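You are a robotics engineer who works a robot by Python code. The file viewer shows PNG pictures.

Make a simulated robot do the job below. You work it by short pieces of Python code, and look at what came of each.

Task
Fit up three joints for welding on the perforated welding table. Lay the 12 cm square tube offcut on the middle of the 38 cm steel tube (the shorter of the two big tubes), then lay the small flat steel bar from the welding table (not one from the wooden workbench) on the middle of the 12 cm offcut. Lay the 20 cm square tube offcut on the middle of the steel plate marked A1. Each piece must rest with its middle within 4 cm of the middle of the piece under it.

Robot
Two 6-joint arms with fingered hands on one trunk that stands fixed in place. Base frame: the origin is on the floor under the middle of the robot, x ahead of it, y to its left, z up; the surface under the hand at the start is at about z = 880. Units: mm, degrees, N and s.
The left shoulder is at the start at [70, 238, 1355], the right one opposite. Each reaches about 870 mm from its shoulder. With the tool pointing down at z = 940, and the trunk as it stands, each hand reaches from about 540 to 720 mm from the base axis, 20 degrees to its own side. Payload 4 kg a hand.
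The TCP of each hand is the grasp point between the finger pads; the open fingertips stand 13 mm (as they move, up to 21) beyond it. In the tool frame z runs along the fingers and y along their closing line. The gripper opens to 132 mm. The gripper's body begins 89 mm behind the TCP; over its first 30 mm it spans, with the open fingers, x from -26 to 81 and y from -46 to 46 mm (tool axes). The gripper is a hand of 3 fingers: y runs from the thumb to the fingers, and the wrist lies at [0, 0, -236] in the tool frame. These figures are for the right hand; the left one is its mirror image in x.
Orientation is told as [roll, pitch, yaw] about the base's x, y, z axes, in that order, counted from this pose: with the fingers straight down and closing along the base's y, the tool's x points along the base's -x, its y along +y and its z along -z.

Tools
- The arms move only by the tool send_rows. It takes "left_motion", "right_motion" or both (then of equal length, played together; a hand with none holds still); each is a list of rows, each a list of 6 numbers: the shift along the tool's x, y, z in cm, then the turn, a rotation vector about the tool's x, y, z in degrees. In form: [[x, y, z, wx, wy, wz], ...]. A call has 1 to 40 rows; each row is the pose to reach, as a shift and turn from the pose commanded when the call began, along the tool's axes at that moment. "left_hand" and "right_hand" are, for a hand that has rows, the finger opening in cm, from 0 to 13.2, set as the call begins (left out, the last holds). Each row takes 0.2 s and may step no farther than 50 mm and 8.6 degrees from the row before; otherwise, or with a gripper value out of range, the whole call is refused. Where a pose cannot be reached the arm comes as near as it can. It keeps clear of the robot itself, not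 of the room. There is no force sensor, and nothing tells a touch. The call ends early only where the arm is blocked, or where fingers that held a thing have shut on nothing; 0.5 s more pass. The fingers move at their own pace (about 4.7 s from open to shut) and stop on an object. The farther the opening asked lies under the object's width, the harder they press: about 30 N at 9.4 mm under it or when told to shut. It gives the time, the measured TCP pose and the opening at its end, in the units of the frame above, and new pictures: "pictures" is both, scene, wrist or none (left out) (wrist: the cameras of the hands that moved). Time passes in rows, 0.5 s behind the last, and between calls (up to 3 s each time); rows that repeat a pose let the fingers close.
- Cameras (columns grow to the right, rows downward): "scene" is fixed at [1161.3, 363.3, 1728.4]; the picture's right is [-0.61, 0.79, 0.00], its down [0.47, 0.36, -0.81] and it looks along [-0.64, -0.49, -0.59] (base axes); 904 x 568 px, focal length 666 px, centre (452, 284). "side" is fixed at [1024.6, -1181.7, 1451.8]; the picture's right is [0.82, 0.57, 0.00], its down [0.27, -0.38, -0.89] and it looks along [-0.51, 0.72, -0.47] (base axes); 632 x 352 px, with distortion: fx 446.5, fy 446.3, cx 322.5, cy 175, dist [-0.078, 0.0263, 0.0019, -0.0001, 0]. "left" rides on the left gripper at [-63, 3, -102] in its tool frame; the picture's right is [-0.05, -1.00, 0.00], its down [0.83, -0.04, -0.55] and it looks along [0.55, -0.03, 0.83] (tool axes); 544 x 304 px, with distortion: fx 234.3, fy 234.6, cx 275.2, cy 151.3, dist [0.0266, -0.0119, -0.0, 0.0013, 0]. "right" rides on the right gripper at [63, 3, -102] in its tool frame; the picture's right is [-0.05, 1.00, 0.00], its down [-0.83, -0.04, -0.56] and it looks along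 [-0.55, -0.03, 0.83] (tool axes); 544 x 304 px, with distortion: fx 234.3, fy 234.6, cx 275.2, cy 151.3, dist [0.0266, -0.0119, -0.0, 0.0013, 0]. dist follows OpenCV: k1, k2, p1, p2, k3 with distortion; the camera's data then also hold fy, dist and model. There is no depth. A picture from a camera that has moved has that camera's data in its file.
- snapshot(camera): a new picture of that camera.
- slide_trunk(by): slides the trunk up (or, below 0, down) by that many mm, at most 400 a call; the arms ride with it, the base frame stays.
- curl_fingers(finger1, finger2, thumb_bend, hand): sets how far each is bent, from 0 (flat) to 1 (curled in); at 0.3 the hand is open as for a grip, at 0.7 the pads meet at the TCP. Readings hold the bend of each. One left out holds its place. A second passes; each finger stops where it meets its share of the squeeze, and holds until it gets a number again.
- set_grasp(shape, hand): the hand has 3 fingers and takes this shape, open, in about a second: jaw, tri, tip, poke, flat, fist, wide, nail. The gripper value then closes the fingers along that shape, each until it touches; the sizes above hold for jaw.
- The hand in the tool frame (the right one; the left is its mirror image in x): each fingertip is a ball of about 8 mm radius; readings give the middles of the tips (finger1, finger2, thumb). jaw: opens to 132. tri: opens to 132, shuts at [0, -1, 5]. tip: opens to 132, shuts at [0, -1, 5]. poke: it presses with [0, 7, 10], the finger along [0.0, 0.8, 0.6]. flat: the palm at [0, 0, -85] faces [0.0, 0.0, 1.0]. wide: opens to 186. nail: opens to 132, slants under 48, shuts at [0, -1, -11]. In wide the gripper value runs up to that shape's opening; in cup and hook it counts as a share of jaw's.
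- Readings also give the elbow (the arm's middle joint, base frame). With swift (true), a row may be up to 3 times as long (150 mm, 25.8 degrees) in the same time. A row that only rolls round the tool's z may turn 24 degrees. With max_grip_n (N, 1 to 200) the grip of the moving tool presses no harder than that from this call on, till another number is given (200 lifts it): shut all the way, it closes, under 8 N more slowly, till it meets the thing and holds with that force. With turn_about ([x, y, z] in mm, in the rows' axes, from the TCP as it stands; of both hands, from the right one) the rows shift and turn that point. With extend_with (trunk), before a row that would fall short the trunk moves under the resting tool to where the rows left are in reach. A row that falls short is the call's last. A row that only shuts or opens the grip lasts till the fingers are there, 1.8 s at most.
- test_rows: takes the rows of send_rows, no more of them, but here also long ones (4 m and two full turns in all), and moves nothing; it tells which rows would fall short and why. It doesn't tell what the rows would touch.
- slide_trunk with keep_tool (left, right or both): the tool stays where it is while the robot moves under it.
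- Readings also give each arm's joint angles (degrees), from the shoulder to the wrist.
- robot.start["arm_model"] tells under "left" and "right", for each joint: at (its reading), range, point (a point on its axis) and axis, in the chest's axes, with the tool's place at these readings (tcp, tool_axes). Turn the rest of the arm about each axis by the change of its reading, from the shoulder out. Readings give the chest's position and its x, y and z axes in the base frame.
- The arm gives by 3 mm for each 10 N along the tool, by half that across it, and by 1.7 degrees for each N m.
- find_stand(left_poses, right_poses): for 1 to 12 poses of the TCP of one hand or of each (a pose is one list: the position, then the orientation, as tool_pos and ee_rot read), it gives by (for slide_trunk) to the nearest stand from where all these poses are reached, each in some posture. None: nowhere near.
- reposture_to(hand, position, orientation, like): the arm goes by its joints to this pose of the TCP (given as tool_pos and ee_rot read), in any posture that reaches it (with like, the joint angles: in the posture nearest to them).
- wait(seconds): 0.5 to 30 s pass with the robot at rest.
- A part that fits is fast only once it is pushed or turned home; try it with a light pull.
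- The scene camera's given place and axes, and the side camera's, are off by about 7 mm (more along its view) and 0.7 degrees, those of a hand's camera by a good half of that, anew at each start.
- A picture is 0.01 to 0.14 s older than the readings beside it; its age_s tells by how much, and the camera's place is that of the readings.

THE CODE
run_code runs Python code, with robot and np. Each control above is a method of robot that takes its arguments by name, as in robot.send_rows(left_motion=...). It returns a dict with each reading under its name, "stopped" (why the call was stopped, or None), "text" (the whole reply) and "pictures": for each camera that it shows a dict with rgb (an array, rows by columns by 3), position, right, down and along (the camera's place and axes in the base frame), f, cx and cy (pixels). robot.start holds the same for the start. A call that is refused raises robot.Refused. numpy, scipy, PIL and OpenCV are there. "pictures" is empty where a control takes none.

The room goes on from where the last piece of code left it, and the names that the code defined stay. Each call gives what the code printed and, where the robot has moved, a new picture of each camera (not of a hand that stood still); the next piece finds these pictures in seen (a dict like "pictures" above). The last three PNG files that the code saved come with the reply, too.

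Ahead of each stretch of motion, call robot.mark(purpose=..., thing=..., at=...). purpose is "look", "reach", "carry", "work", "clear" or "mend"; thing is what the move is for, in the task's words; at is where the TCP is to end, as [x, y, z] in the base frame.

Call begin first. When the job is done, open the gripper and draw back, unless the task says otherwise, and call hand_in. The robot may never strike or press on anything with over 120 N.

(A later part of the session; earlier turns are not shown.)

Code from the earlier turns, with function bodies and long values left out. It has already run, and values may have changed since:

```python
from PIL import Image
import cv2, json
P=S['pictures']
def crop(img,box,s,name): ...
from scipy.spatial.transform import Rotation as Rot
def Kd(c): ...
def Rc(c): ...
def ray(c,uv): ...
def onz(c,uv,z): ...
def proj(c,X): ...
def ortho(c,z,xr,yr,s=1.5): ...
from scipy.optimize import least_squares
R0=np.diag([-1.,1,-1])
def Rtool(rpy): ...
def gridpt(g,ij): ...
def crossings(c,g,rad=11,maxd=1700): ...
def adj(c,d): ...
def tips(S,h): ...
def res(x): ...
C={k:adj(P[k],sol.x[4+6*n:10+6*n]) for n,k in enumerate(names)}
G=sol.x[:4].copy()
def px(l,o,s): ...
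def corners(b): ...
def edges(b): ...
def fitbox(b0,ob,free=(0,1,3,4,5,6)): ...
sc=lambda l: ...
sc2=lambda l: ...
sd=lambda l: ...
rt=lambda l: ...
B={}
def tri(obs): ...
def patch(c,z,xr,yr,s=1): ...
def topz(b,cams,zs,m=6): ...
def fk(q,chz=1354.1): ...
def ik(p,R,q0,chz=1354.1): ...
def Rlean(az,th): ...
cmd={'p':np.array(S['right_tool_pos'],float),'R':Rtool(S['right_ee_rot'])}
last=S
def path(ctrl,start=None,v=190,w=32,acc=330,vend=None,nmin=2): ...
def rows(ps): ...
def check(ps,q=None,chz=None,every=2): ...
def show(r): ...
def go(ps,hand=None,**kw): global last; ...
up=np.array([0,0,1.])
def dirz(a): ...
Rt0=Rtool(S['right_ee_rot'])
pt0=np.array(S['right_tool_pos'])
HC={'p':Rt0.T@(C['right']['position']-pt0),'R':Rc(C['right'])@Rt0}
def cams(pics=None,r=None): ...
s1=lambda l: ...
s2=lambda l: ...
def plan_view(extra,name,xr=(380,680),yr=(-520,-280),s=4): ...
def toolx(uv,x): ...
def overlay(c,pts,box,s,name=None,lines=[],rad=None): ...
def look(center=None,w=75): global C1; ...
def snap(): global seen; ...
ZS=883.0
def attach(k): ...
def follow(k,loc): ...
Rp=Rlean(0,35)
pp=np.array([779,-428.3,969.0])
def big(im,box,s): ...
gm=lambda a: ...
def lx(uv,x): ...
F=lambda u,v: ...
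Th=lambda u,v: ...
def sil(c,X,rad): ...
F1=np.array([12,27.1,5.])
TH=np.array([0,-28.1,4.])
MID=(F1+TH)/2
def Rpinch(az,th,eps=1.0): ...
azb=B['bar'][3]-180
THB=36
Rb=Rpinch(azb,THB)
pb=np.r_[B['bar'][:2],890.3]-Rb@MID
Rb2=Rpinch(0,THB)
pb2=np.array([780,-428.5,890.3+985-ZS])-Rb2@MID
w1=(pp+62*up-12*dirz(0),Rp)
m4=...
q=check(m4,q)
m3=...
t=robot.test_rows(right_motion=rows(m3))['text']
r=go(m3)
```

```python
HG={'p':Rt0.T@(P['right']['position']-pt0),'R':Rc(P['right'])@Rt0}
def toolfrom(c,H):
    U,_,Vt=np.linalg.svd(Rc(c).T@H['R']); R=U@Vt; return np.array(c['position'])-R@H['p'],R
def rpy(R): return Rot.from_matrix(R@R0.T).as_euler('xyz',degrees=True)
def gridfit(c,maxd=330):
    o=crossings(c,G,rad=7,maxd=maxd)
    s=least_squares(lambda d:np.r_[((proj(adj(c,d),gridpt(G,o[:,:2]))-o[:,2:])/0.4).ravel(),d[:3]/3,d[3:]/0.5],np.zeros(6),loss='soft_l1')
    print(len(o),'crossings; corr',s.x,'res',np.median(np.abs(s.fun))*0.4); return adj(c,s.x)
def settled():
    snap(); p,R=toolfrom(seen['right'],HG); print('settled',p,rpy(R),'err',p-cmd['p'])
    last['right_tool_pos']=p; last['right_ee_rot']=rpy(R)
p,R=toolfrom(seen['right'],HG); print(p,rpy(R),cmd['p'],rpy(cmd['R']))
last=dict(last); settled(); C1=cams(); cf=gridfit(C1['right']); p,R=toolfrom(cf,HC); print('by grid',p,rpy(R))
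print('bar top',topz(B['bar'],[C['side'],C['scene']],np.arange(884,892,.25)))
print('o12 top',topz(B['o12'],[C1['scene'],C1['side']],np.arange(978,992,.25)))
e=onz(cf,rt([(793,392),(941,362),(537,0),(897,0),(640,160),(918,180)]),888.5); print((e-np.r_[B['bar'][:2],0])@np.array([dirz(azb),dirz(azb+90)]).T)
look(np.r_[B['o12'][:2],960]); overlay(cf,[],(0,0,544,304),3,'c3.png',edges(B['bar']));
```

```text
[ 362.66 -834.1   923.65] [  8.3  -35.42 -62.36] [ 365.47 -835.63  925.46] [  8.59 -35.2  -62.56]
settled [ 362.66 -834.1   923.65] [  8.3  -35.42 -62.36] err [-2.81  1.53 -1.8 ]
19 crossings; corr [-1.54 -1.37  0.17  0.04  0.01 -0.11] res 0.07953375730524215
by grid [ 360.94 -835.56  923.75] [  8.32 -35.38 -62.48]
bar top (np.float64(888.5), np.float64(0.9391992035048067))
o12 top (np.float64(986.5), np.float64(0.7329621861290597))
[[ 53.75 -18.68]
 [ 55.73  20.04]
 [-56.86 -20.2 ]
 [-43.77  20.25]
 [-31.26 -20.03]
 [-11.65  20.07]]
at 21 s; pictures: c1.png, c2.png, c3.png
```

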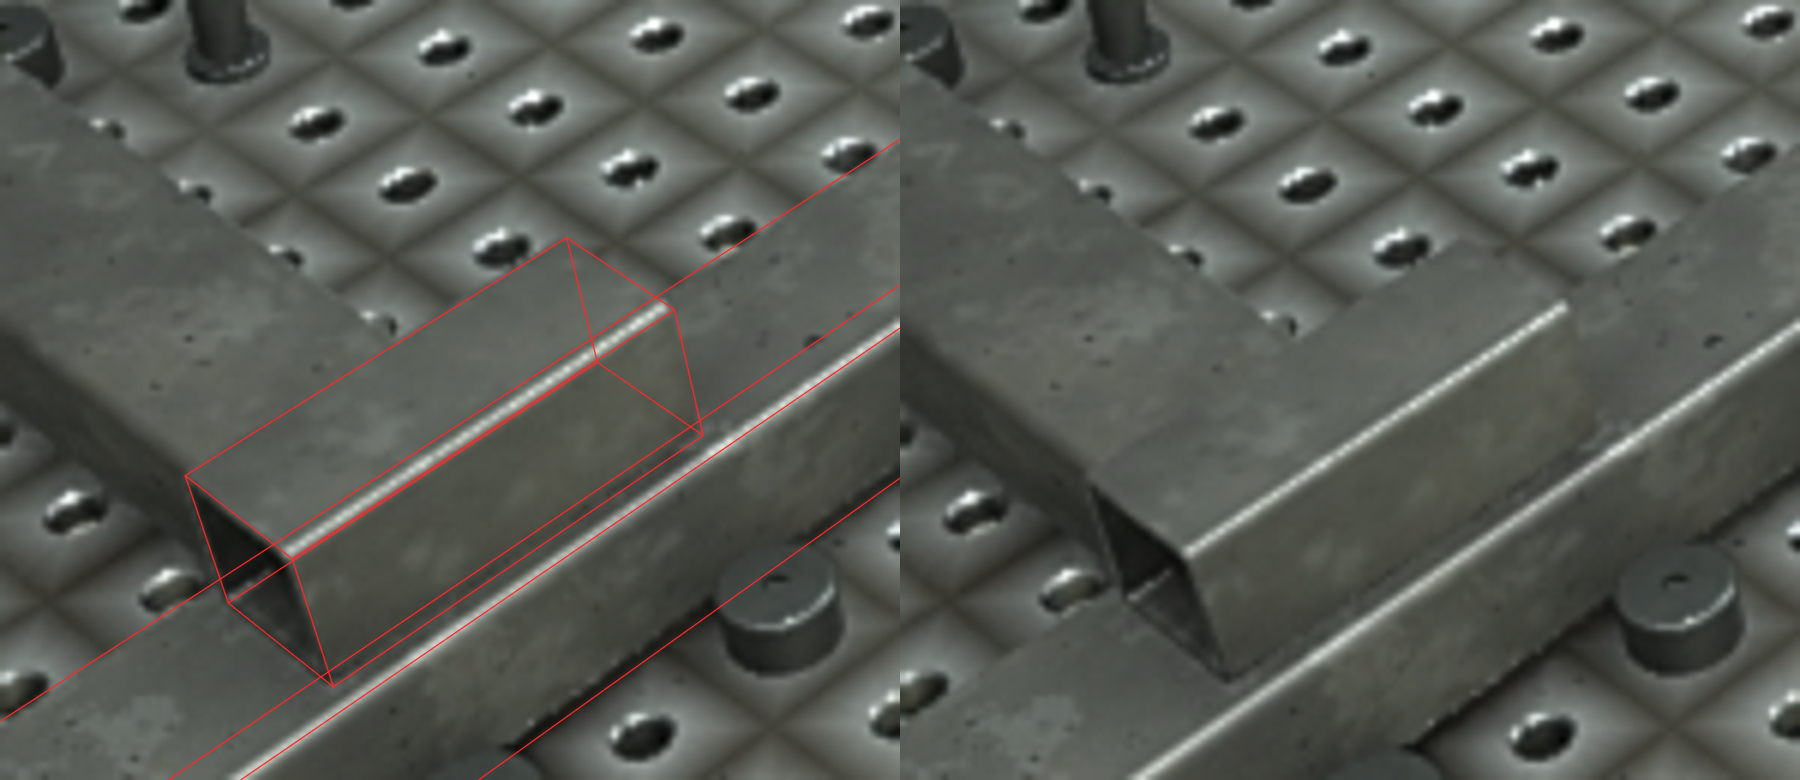

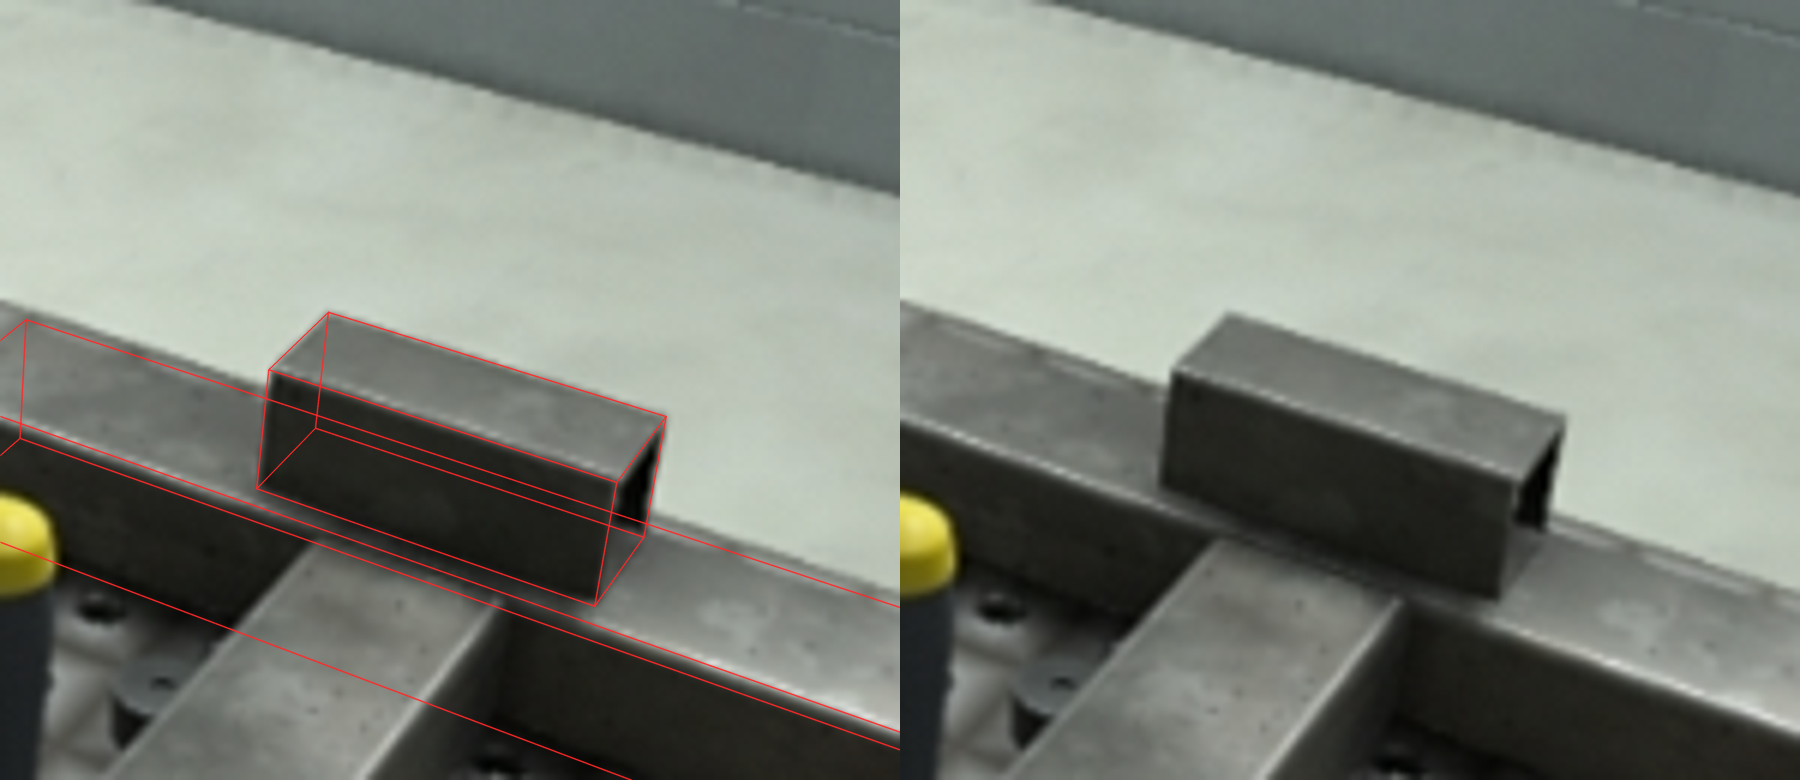

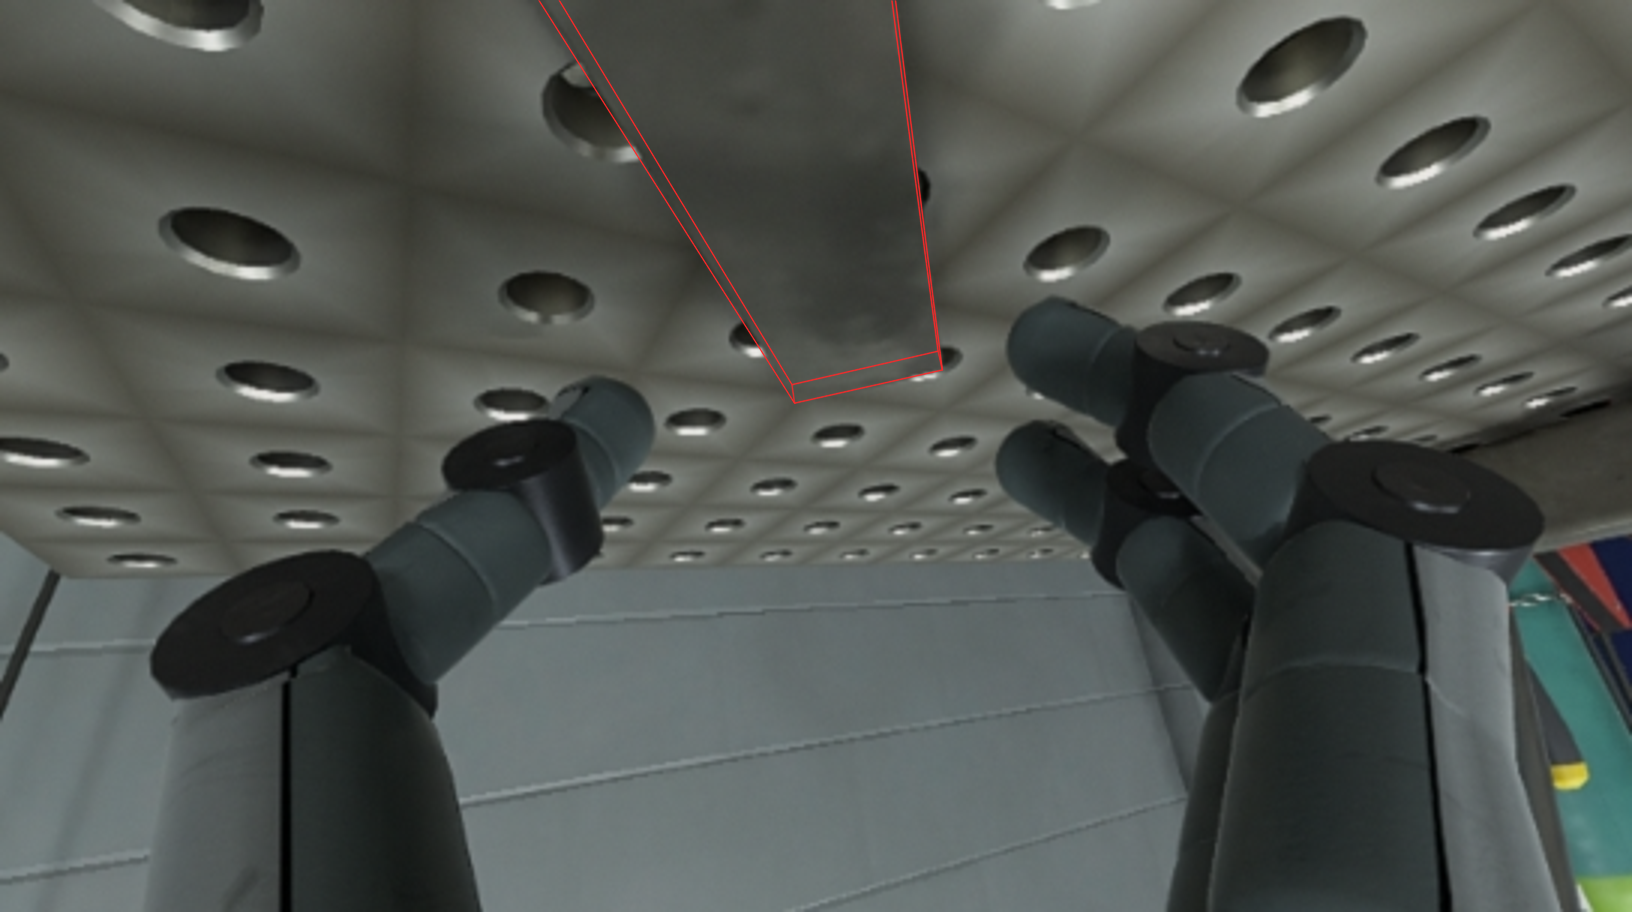

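```python
B['o12'][2]=986.5-47.7
def local(c,b,z,hu=80,hv=35,s=6,gain=1):
    a=b[3]; U,V=np.meshgrid(np.arange(hu,-hu,-1/s),np.arange(hv,-hv,-1/s),indexing='ij')
    X=np.r_[b[:2],z]+U.reshape(-1,1)*dirz(a)+V.reshape(-1,1)*dirz(a+90)
    uv=proj(c,X).reshape(*U.shape,2).astype(np.float32); im=np.clip(cv2.remap(c['rgb'],uv[...,0],uv[...,1],cv2.INTER_CUBIC)*float(gain),0,255).astype(np.uint8)
    for i in(-1,1):
        for j in(-1,1): cv2.drawMarker(im,(int((hv-j*b[5]/2)*s),int((hu-i*b[4]/2)*s)),(255,0,0),cv2.MARKER_CROSS,14,1)
    return im
Image.fromarray(np.hstack([local(c,B['bar'],888.5,gain=g) for c,g in((cf,2.2),(C1['side'],1.2),(C['side'],1),(C['scene'],1.8))])).save('c1.png')
```

```text
at 21 s; pictures: c1.png
```

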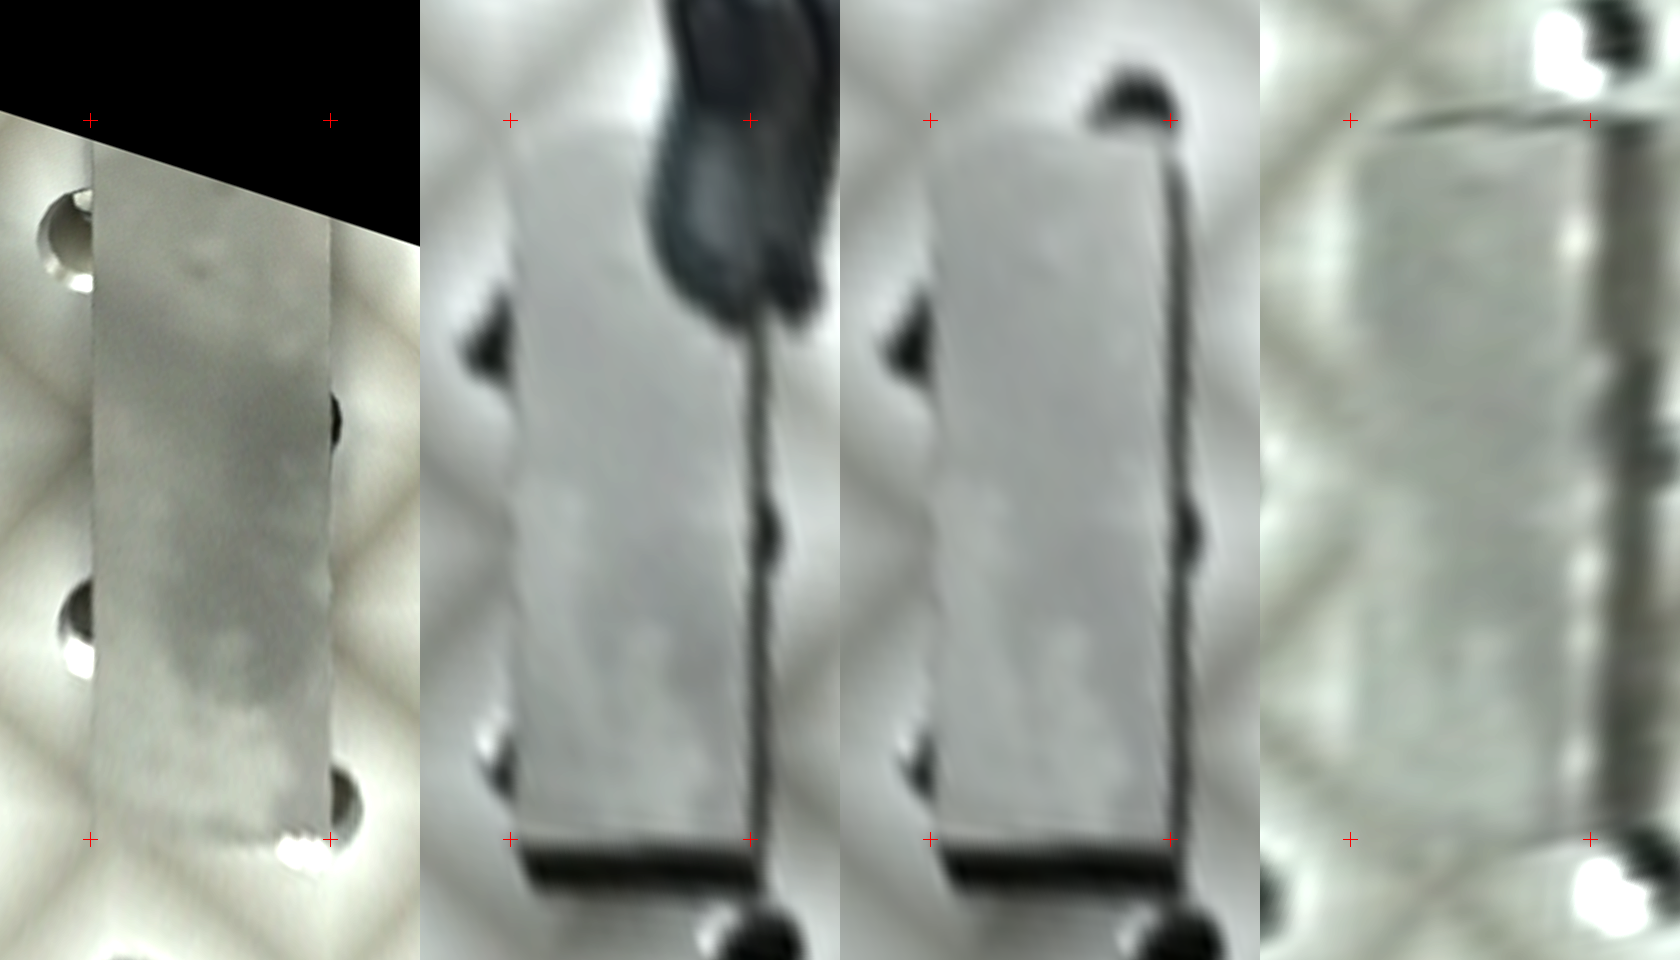

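```python
B['bar'][:2]+=0.8*dirz(azb)[:2]; B['bar'][5]=39.5
pb=np.r_[B['bar'][:2],888.7]-Rb@MID+[2,0.5,0]
robot.mark(purpose="reach",thing="small flat steel bar",at=pb.round(1).tolist())
r=go(path([(pb+12*up,Rb),(pb,Rb)],v=45,acc=150,vend=25),hand=5.0)
last=dict(last); settled(); C1=cams(); cf=gridfit(C1['right']); p,R=toolfrom(cf,HC); print('by grid',p,rpy(R))
Mb=np.array([dirz(azb),dirz(azb+90),up])
print((p+np.array(last['right_fingertips'])@R.T-np.r_[B['bar'][:2],0])@Mb.T)
look(w=45)
```

```text
stopped None clock 22.8 chest z 1354.8
tool_pos [367.0, -836.0, 898.4]
ee_rot [8.1, -35.6, -62.3]
gripper_width 50.5
bend [0.55, 0.55, 0.54]
fingertips [[12.2, 32.2, 5.2], [-11.8, 31.6, 5.6], [-0.3, -34.2, 4.9]]
joint angles [-15.0, 67.5, 0.0, 53.1, -111.7, 29.2, 121.0]
elbow [68.7, -537.4, 1234.6]
err [-1.   -0.27  2.54] [-0.54  0.17 -0.02]
settled [ 367.21 -833.8   899.6 ] [  8.13 -35.57 -62.2 ] err [-0.8   1.93  3.75]
13 crossings; corr [-1.61 -1.37 -1.72 -0.04 -0.05 -0.07] res 0.07163063512655299
by grid [ 365.54 -835.27  897.99] [  8.16 -35.62 -62.29]
[[ -0.22  33.51 890.42]
 [ 18.85  28.18 904.01]
 [ -1.19 -34.05 890.28]]
at 23 s; pictures: scene, right, side, c1.png, c2.png, c3.png
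```

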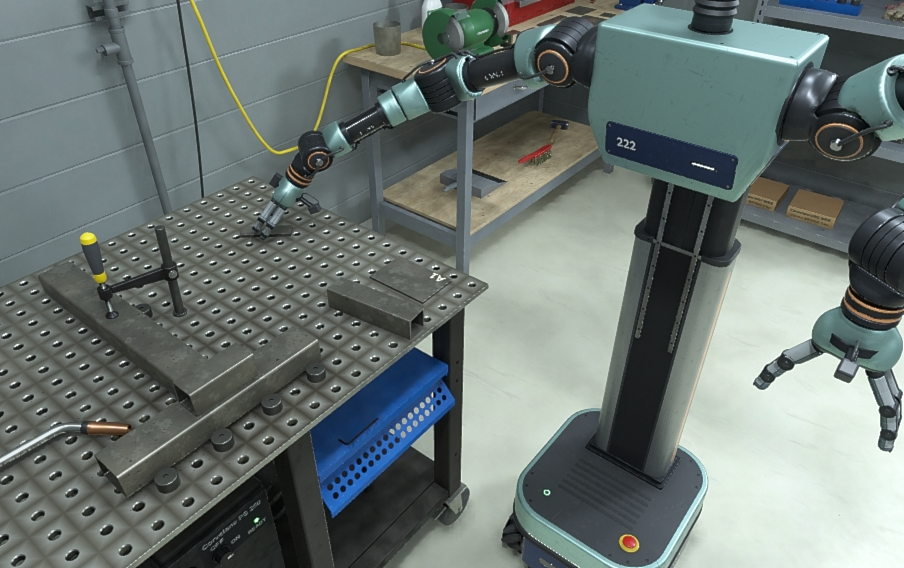

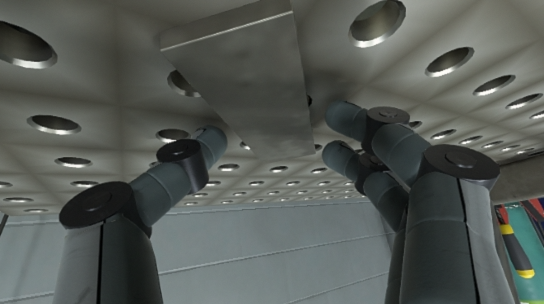

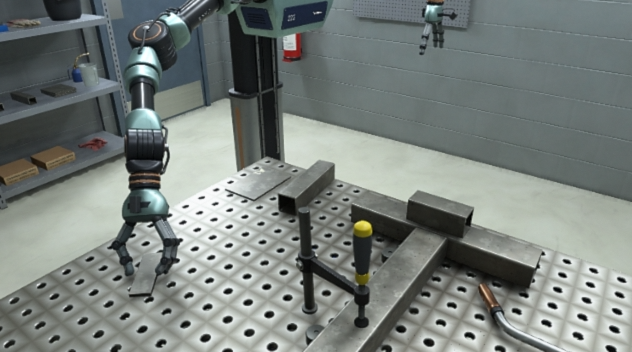

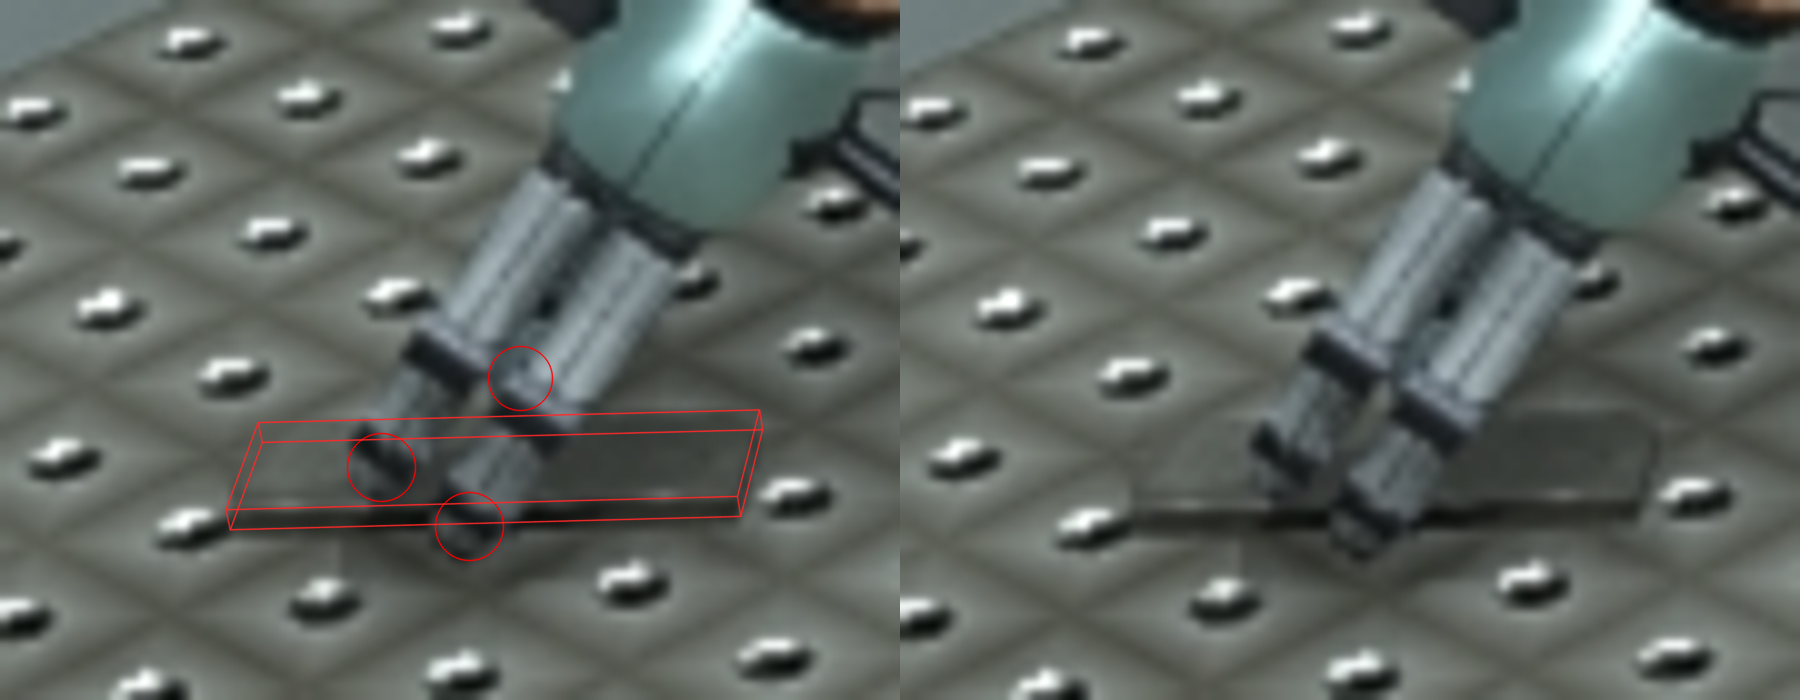

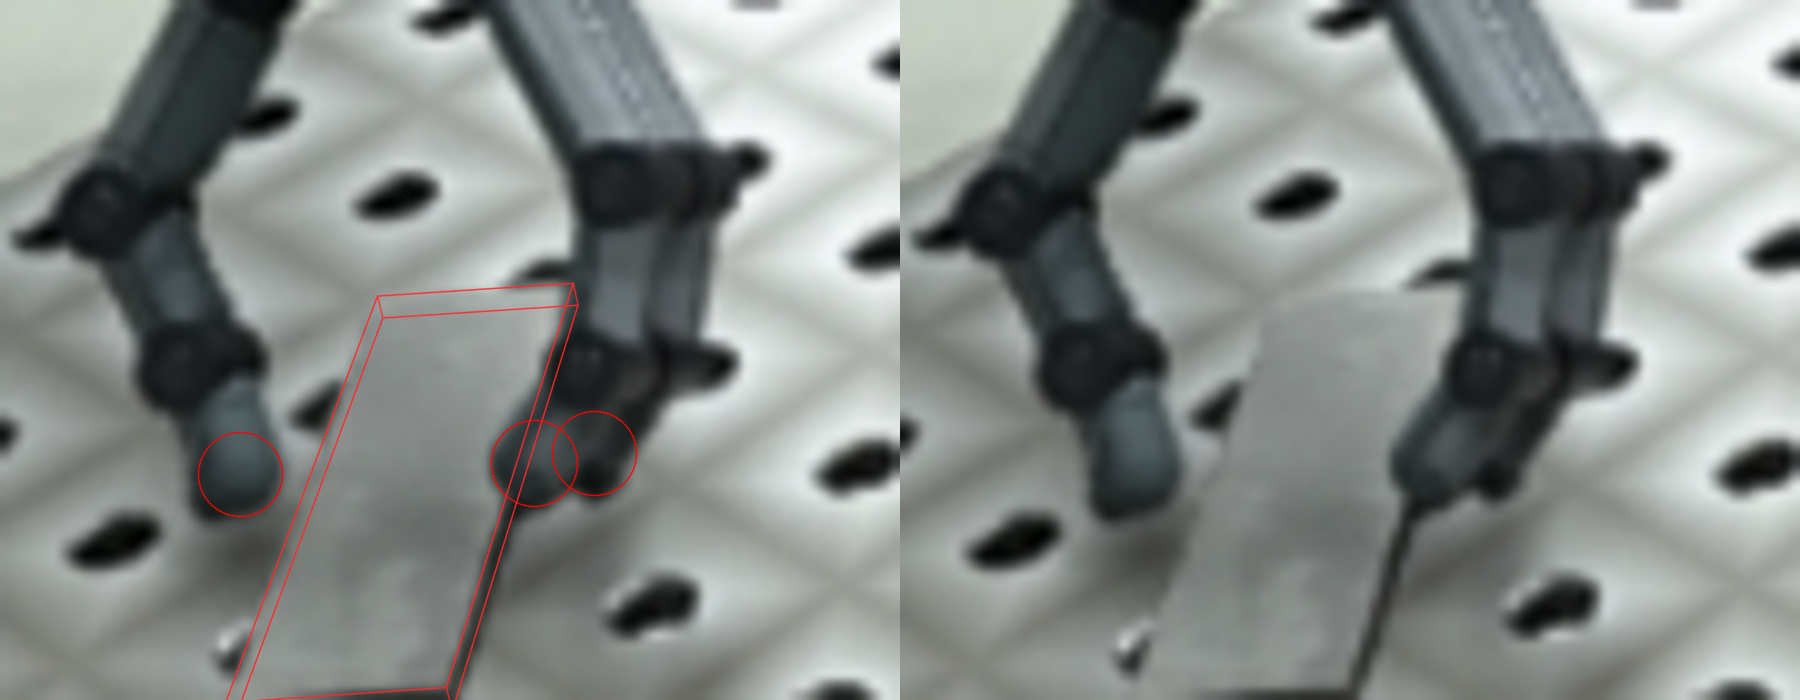

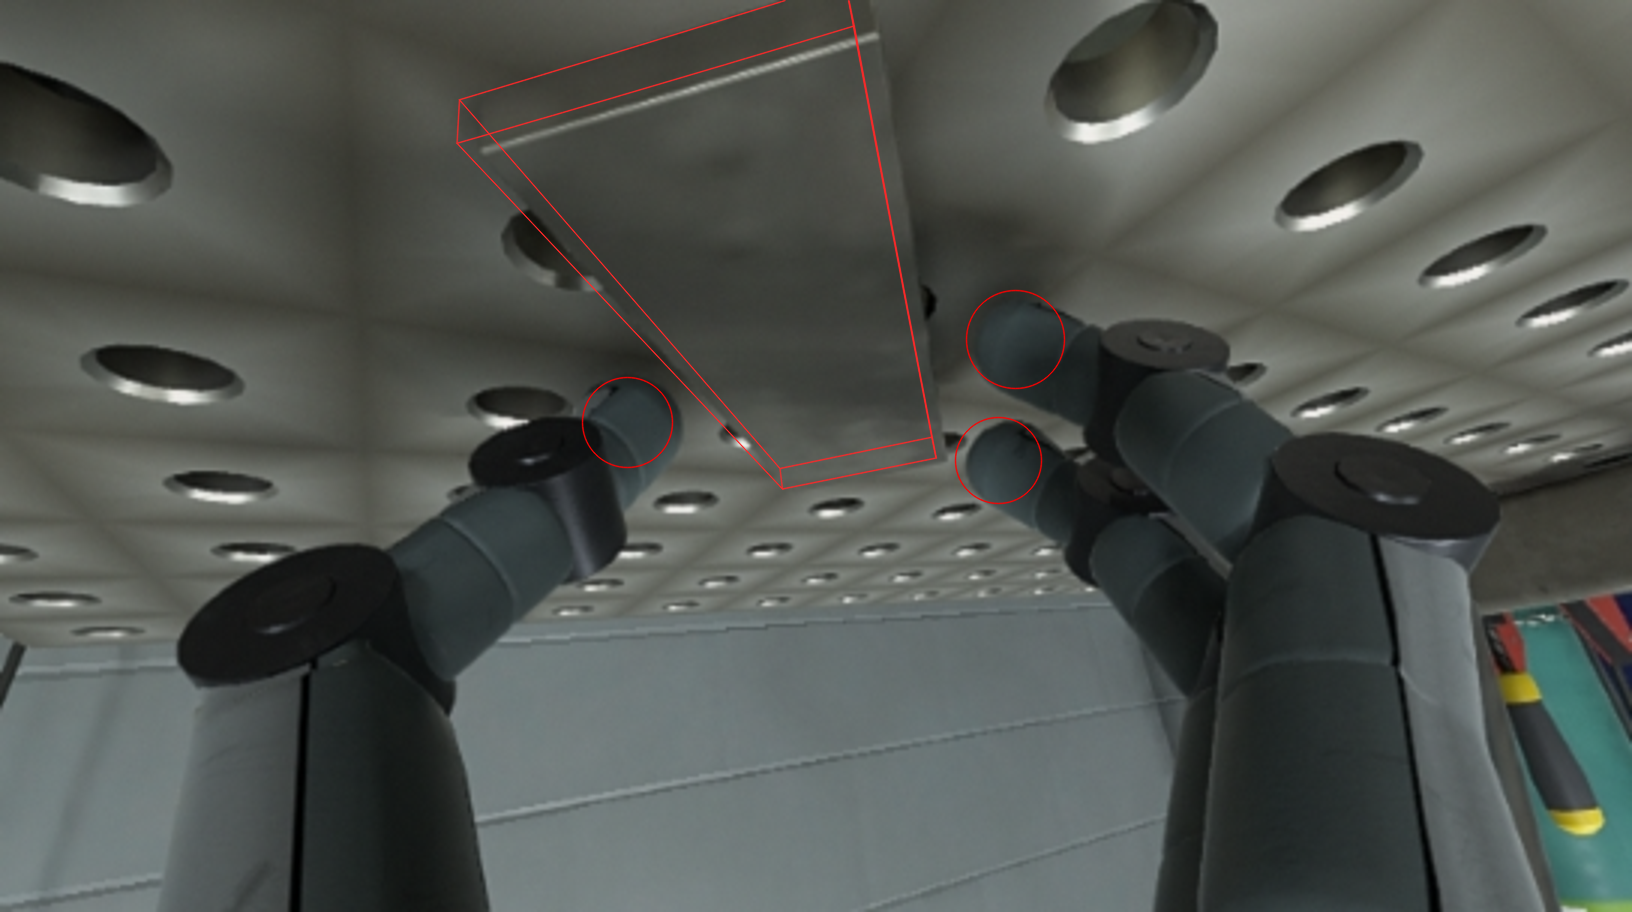

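```python
r=go([(pb,Rb)],hand=2.9)
def state():
    global last,C1,cf,p,R
    last=dict(last); settled(); C1=cams(); cf=gridfit(C1['right']); p,R=toolfrom(cf,HC); print('by grid',p,rpy(R))
    print((p+np.array(last['right_fingertips'])@R.T-np.r_[B['bar'][:2],0])@Mb.T)
    last['right_tool_pos']=p; last['right_ee_rot']=rpy(R)
state(); look(w=45); grip_img=seen['right']['rgb'].copy()
```

```text
stopped None clock 23.9 chest z 1354.7
tool_pos [366.1, -836.1, 900.1]
ee_rot [8.5, -35.4, -62.6]
gripper_width 27.9
bend [0.6, 0.71, 0.62]
fingertips [[11.5, 23.4, 4.2], [-11.8, 7.9, -0.4], [-0.3, -16.0, 0.9]]
joint angles [-15.1, 67.6, 0.0, 53.1, -111.3, 29.2, 120.9]
elbow [68.7, -537.4, 1234.6]
err [-1.9  -0.37  4.24] [-0.21 -0.02 -0.09]
settled [ 366.84 -834.22  900.07] [  8.4  -35.53 -62.49] err [-1.16  1.51  4.21]
10 crossings; corr [-2.11 -1.49 -1.82 -0.07 -0.1  -0.02] res 0.16568717632097255
by grid [ 364.79 -835.78  898.46] [  8.47 -35.63 -62.54]
[[ -1.74  23.89 891.18]
 [ 11.37   4.02 906.6 ]
 [ -0.78 -17.08 896.  ]]
at 24 s; pictures: scene, right, side, c1.png, c2.png, c3.png
```

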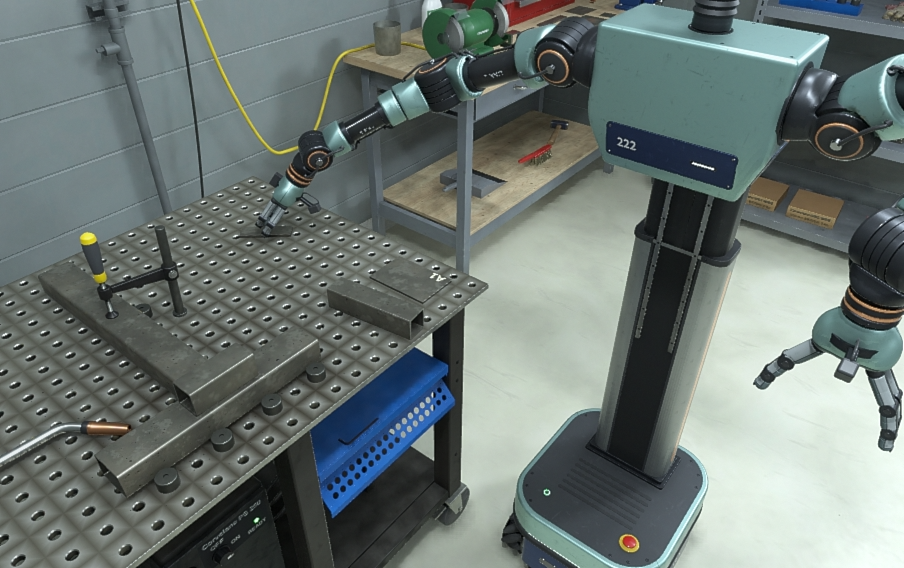

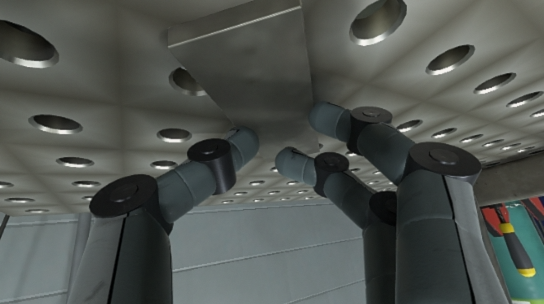

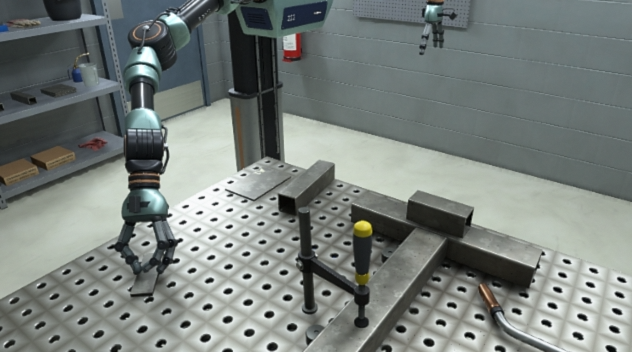

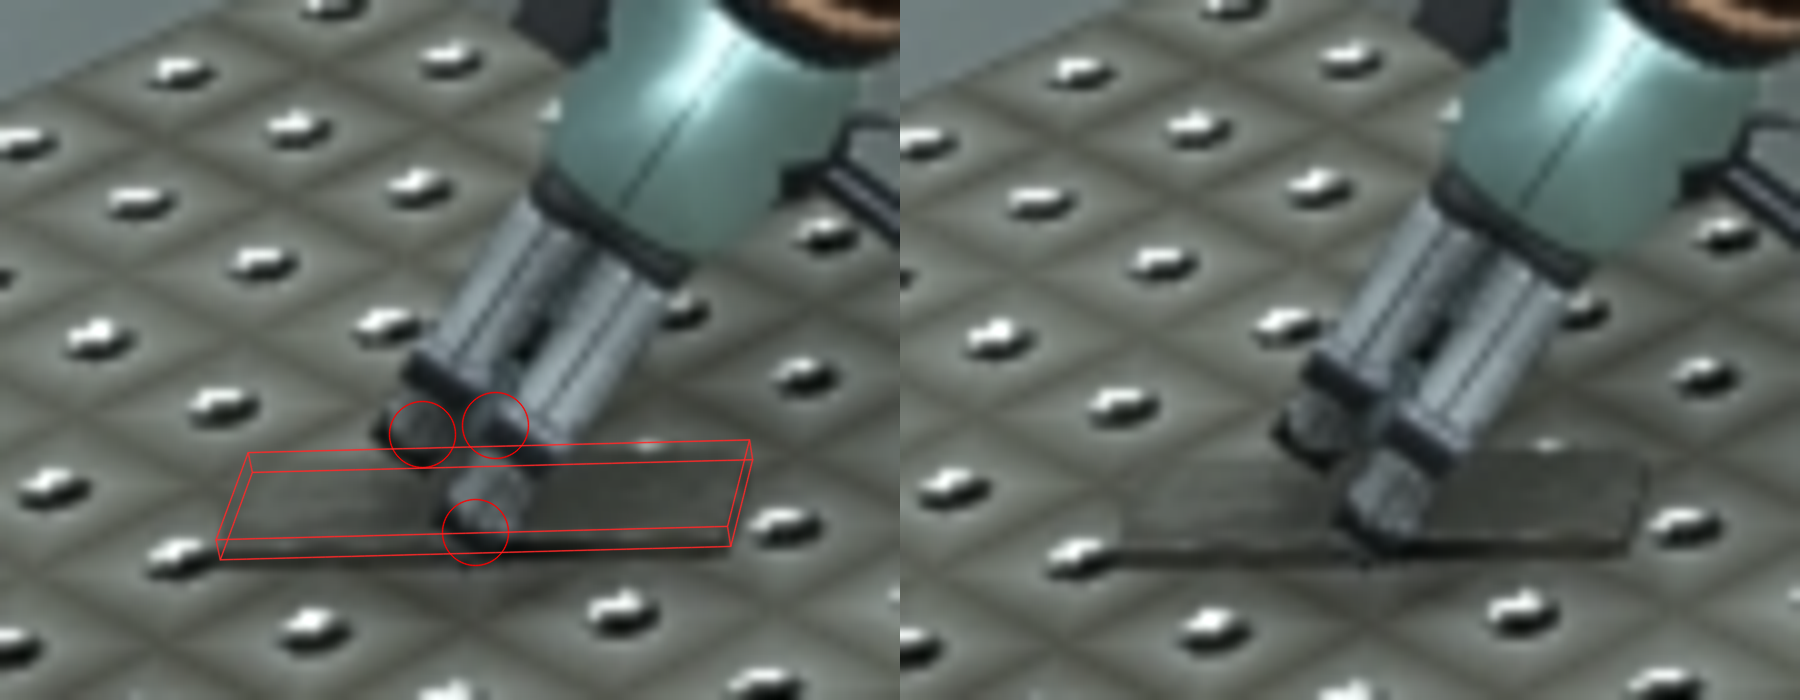

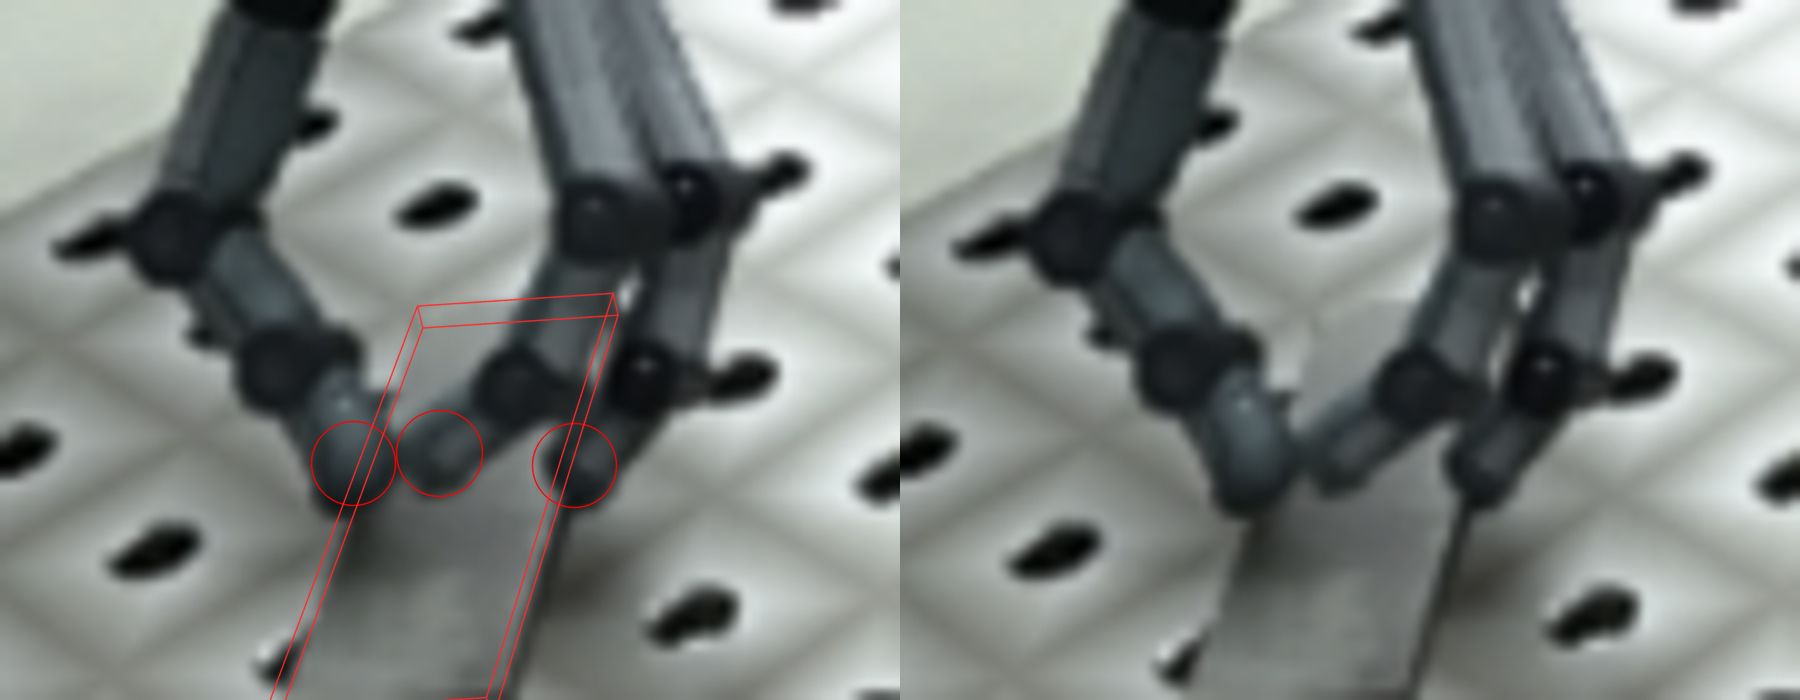

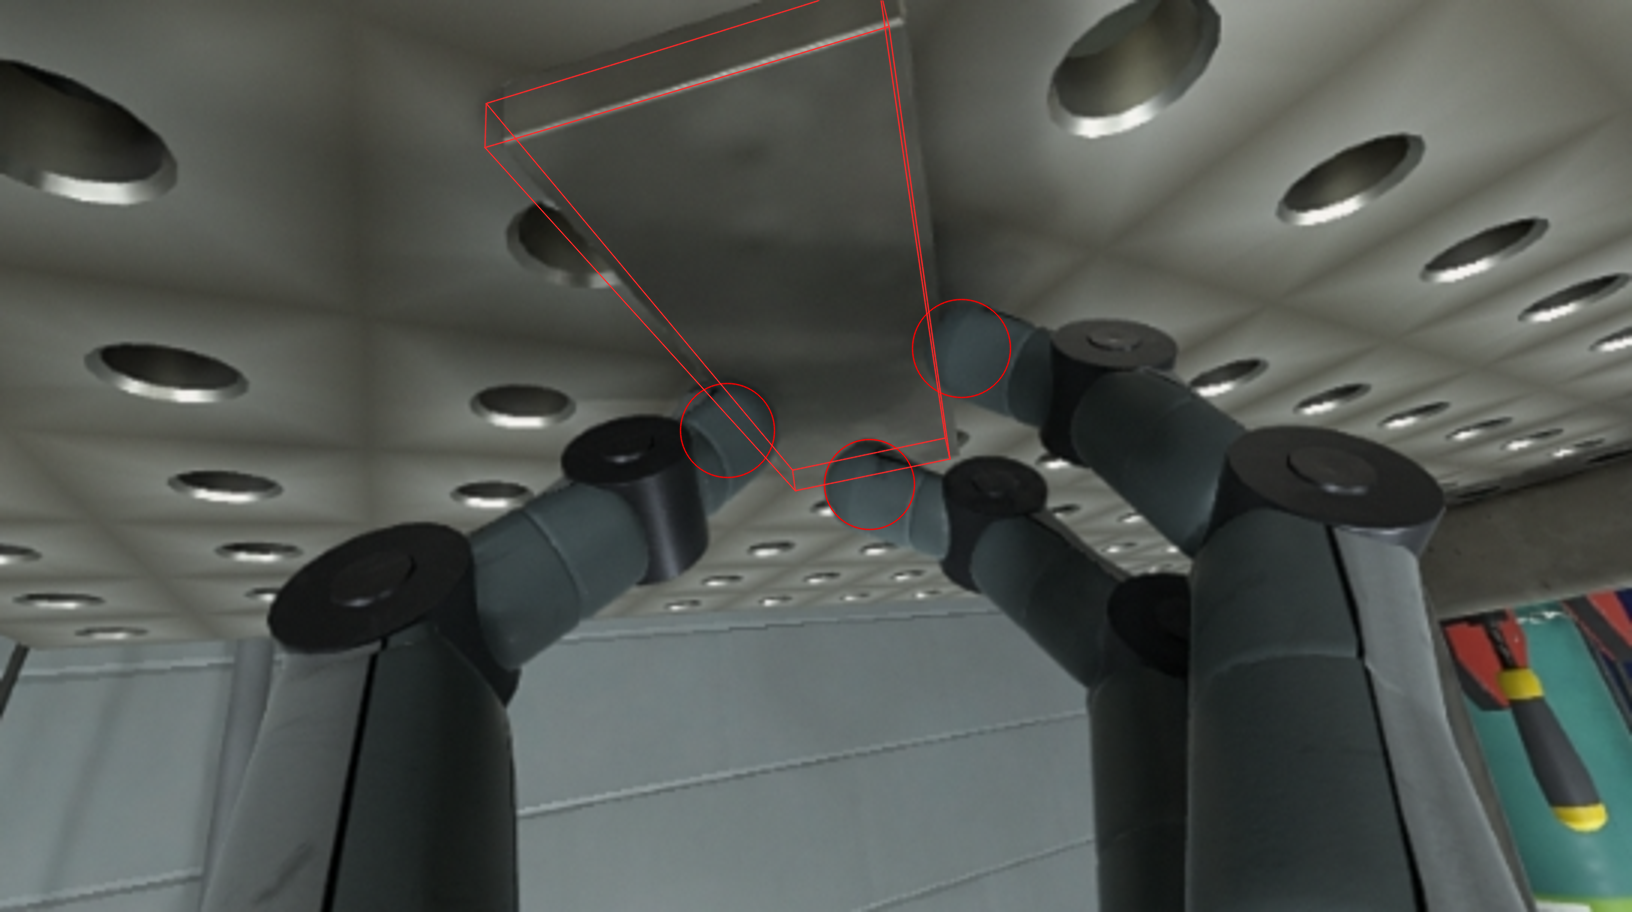

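```python
Image.fromarray(gm(big(grip_img,(140,0,400,220),6))).save('c1.png')
Image.fromarray(np.hstack([local(c,B['bar'],888.5,gain=g) for c,g in((cf,2.2),(C1['side'],1.2),(C['side'],1),(C1['scene'],1.8))])).save('c2.png')
Image.fromarray(np.hstack([big(P['side']['rgb'],(115,245,175,305),14),big(seen['side']['rgb'],(115,245,175,305),14)])).save('c3.png')
print(last['text'])
```

```text
clock: 23.9
left_tool_pos: [409.9, 361.6, 1113.0]
left_ee_rot: [0.0, 0.0, 0.0]
left_gripper_width: 131.9
left_shape: jaw
left_bend: [0.3, 0.3, 0.3]
left_fingertips: [[-12.4, 73.2, 4.9], [12.1, 74.1, 4.7], [-0.4, -74.4, 3.8]]
left_joint angles: [-23.4, 136.4, 0.0, 121.8, -60.7, 46.5, -59.9]
left_elbow: [190.4, 457.2, 1556.9]
right_tool_pos: [366.1, -836.1, 900.1]
right_ee_rot: [8.5, -35.4, -62.6]
right_gripper_width: 27.9
right_shape: jaw
right_bend: [0.6, 0.71, 0.62]
right_fingertips: [[11.5, 23.4, 4.2], [-11.8, 7.9, -0.4], [-0.3, -16.0, 0.9]]
right_joint angles: [-15.1, 67.6, 0.0, 53.1, -111.3, 29.2, 120.9]
right_elbow: [68.7, -537.4, 1234.6]
right joints allow a turn about the tool's z of: [50.0, -290.0]
trunk travel left (down, up): [-801.0, 139.0]
chest position: [0.5, 0.5, 1354.7]
chest axes: [[1.0, -0.0001, -0.0008], [0.0001, 1.0, 0.0], [0.0008, 0.0, 1.0]]
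at 24 s; pictures: c1.png, c2.png, c3.png
```

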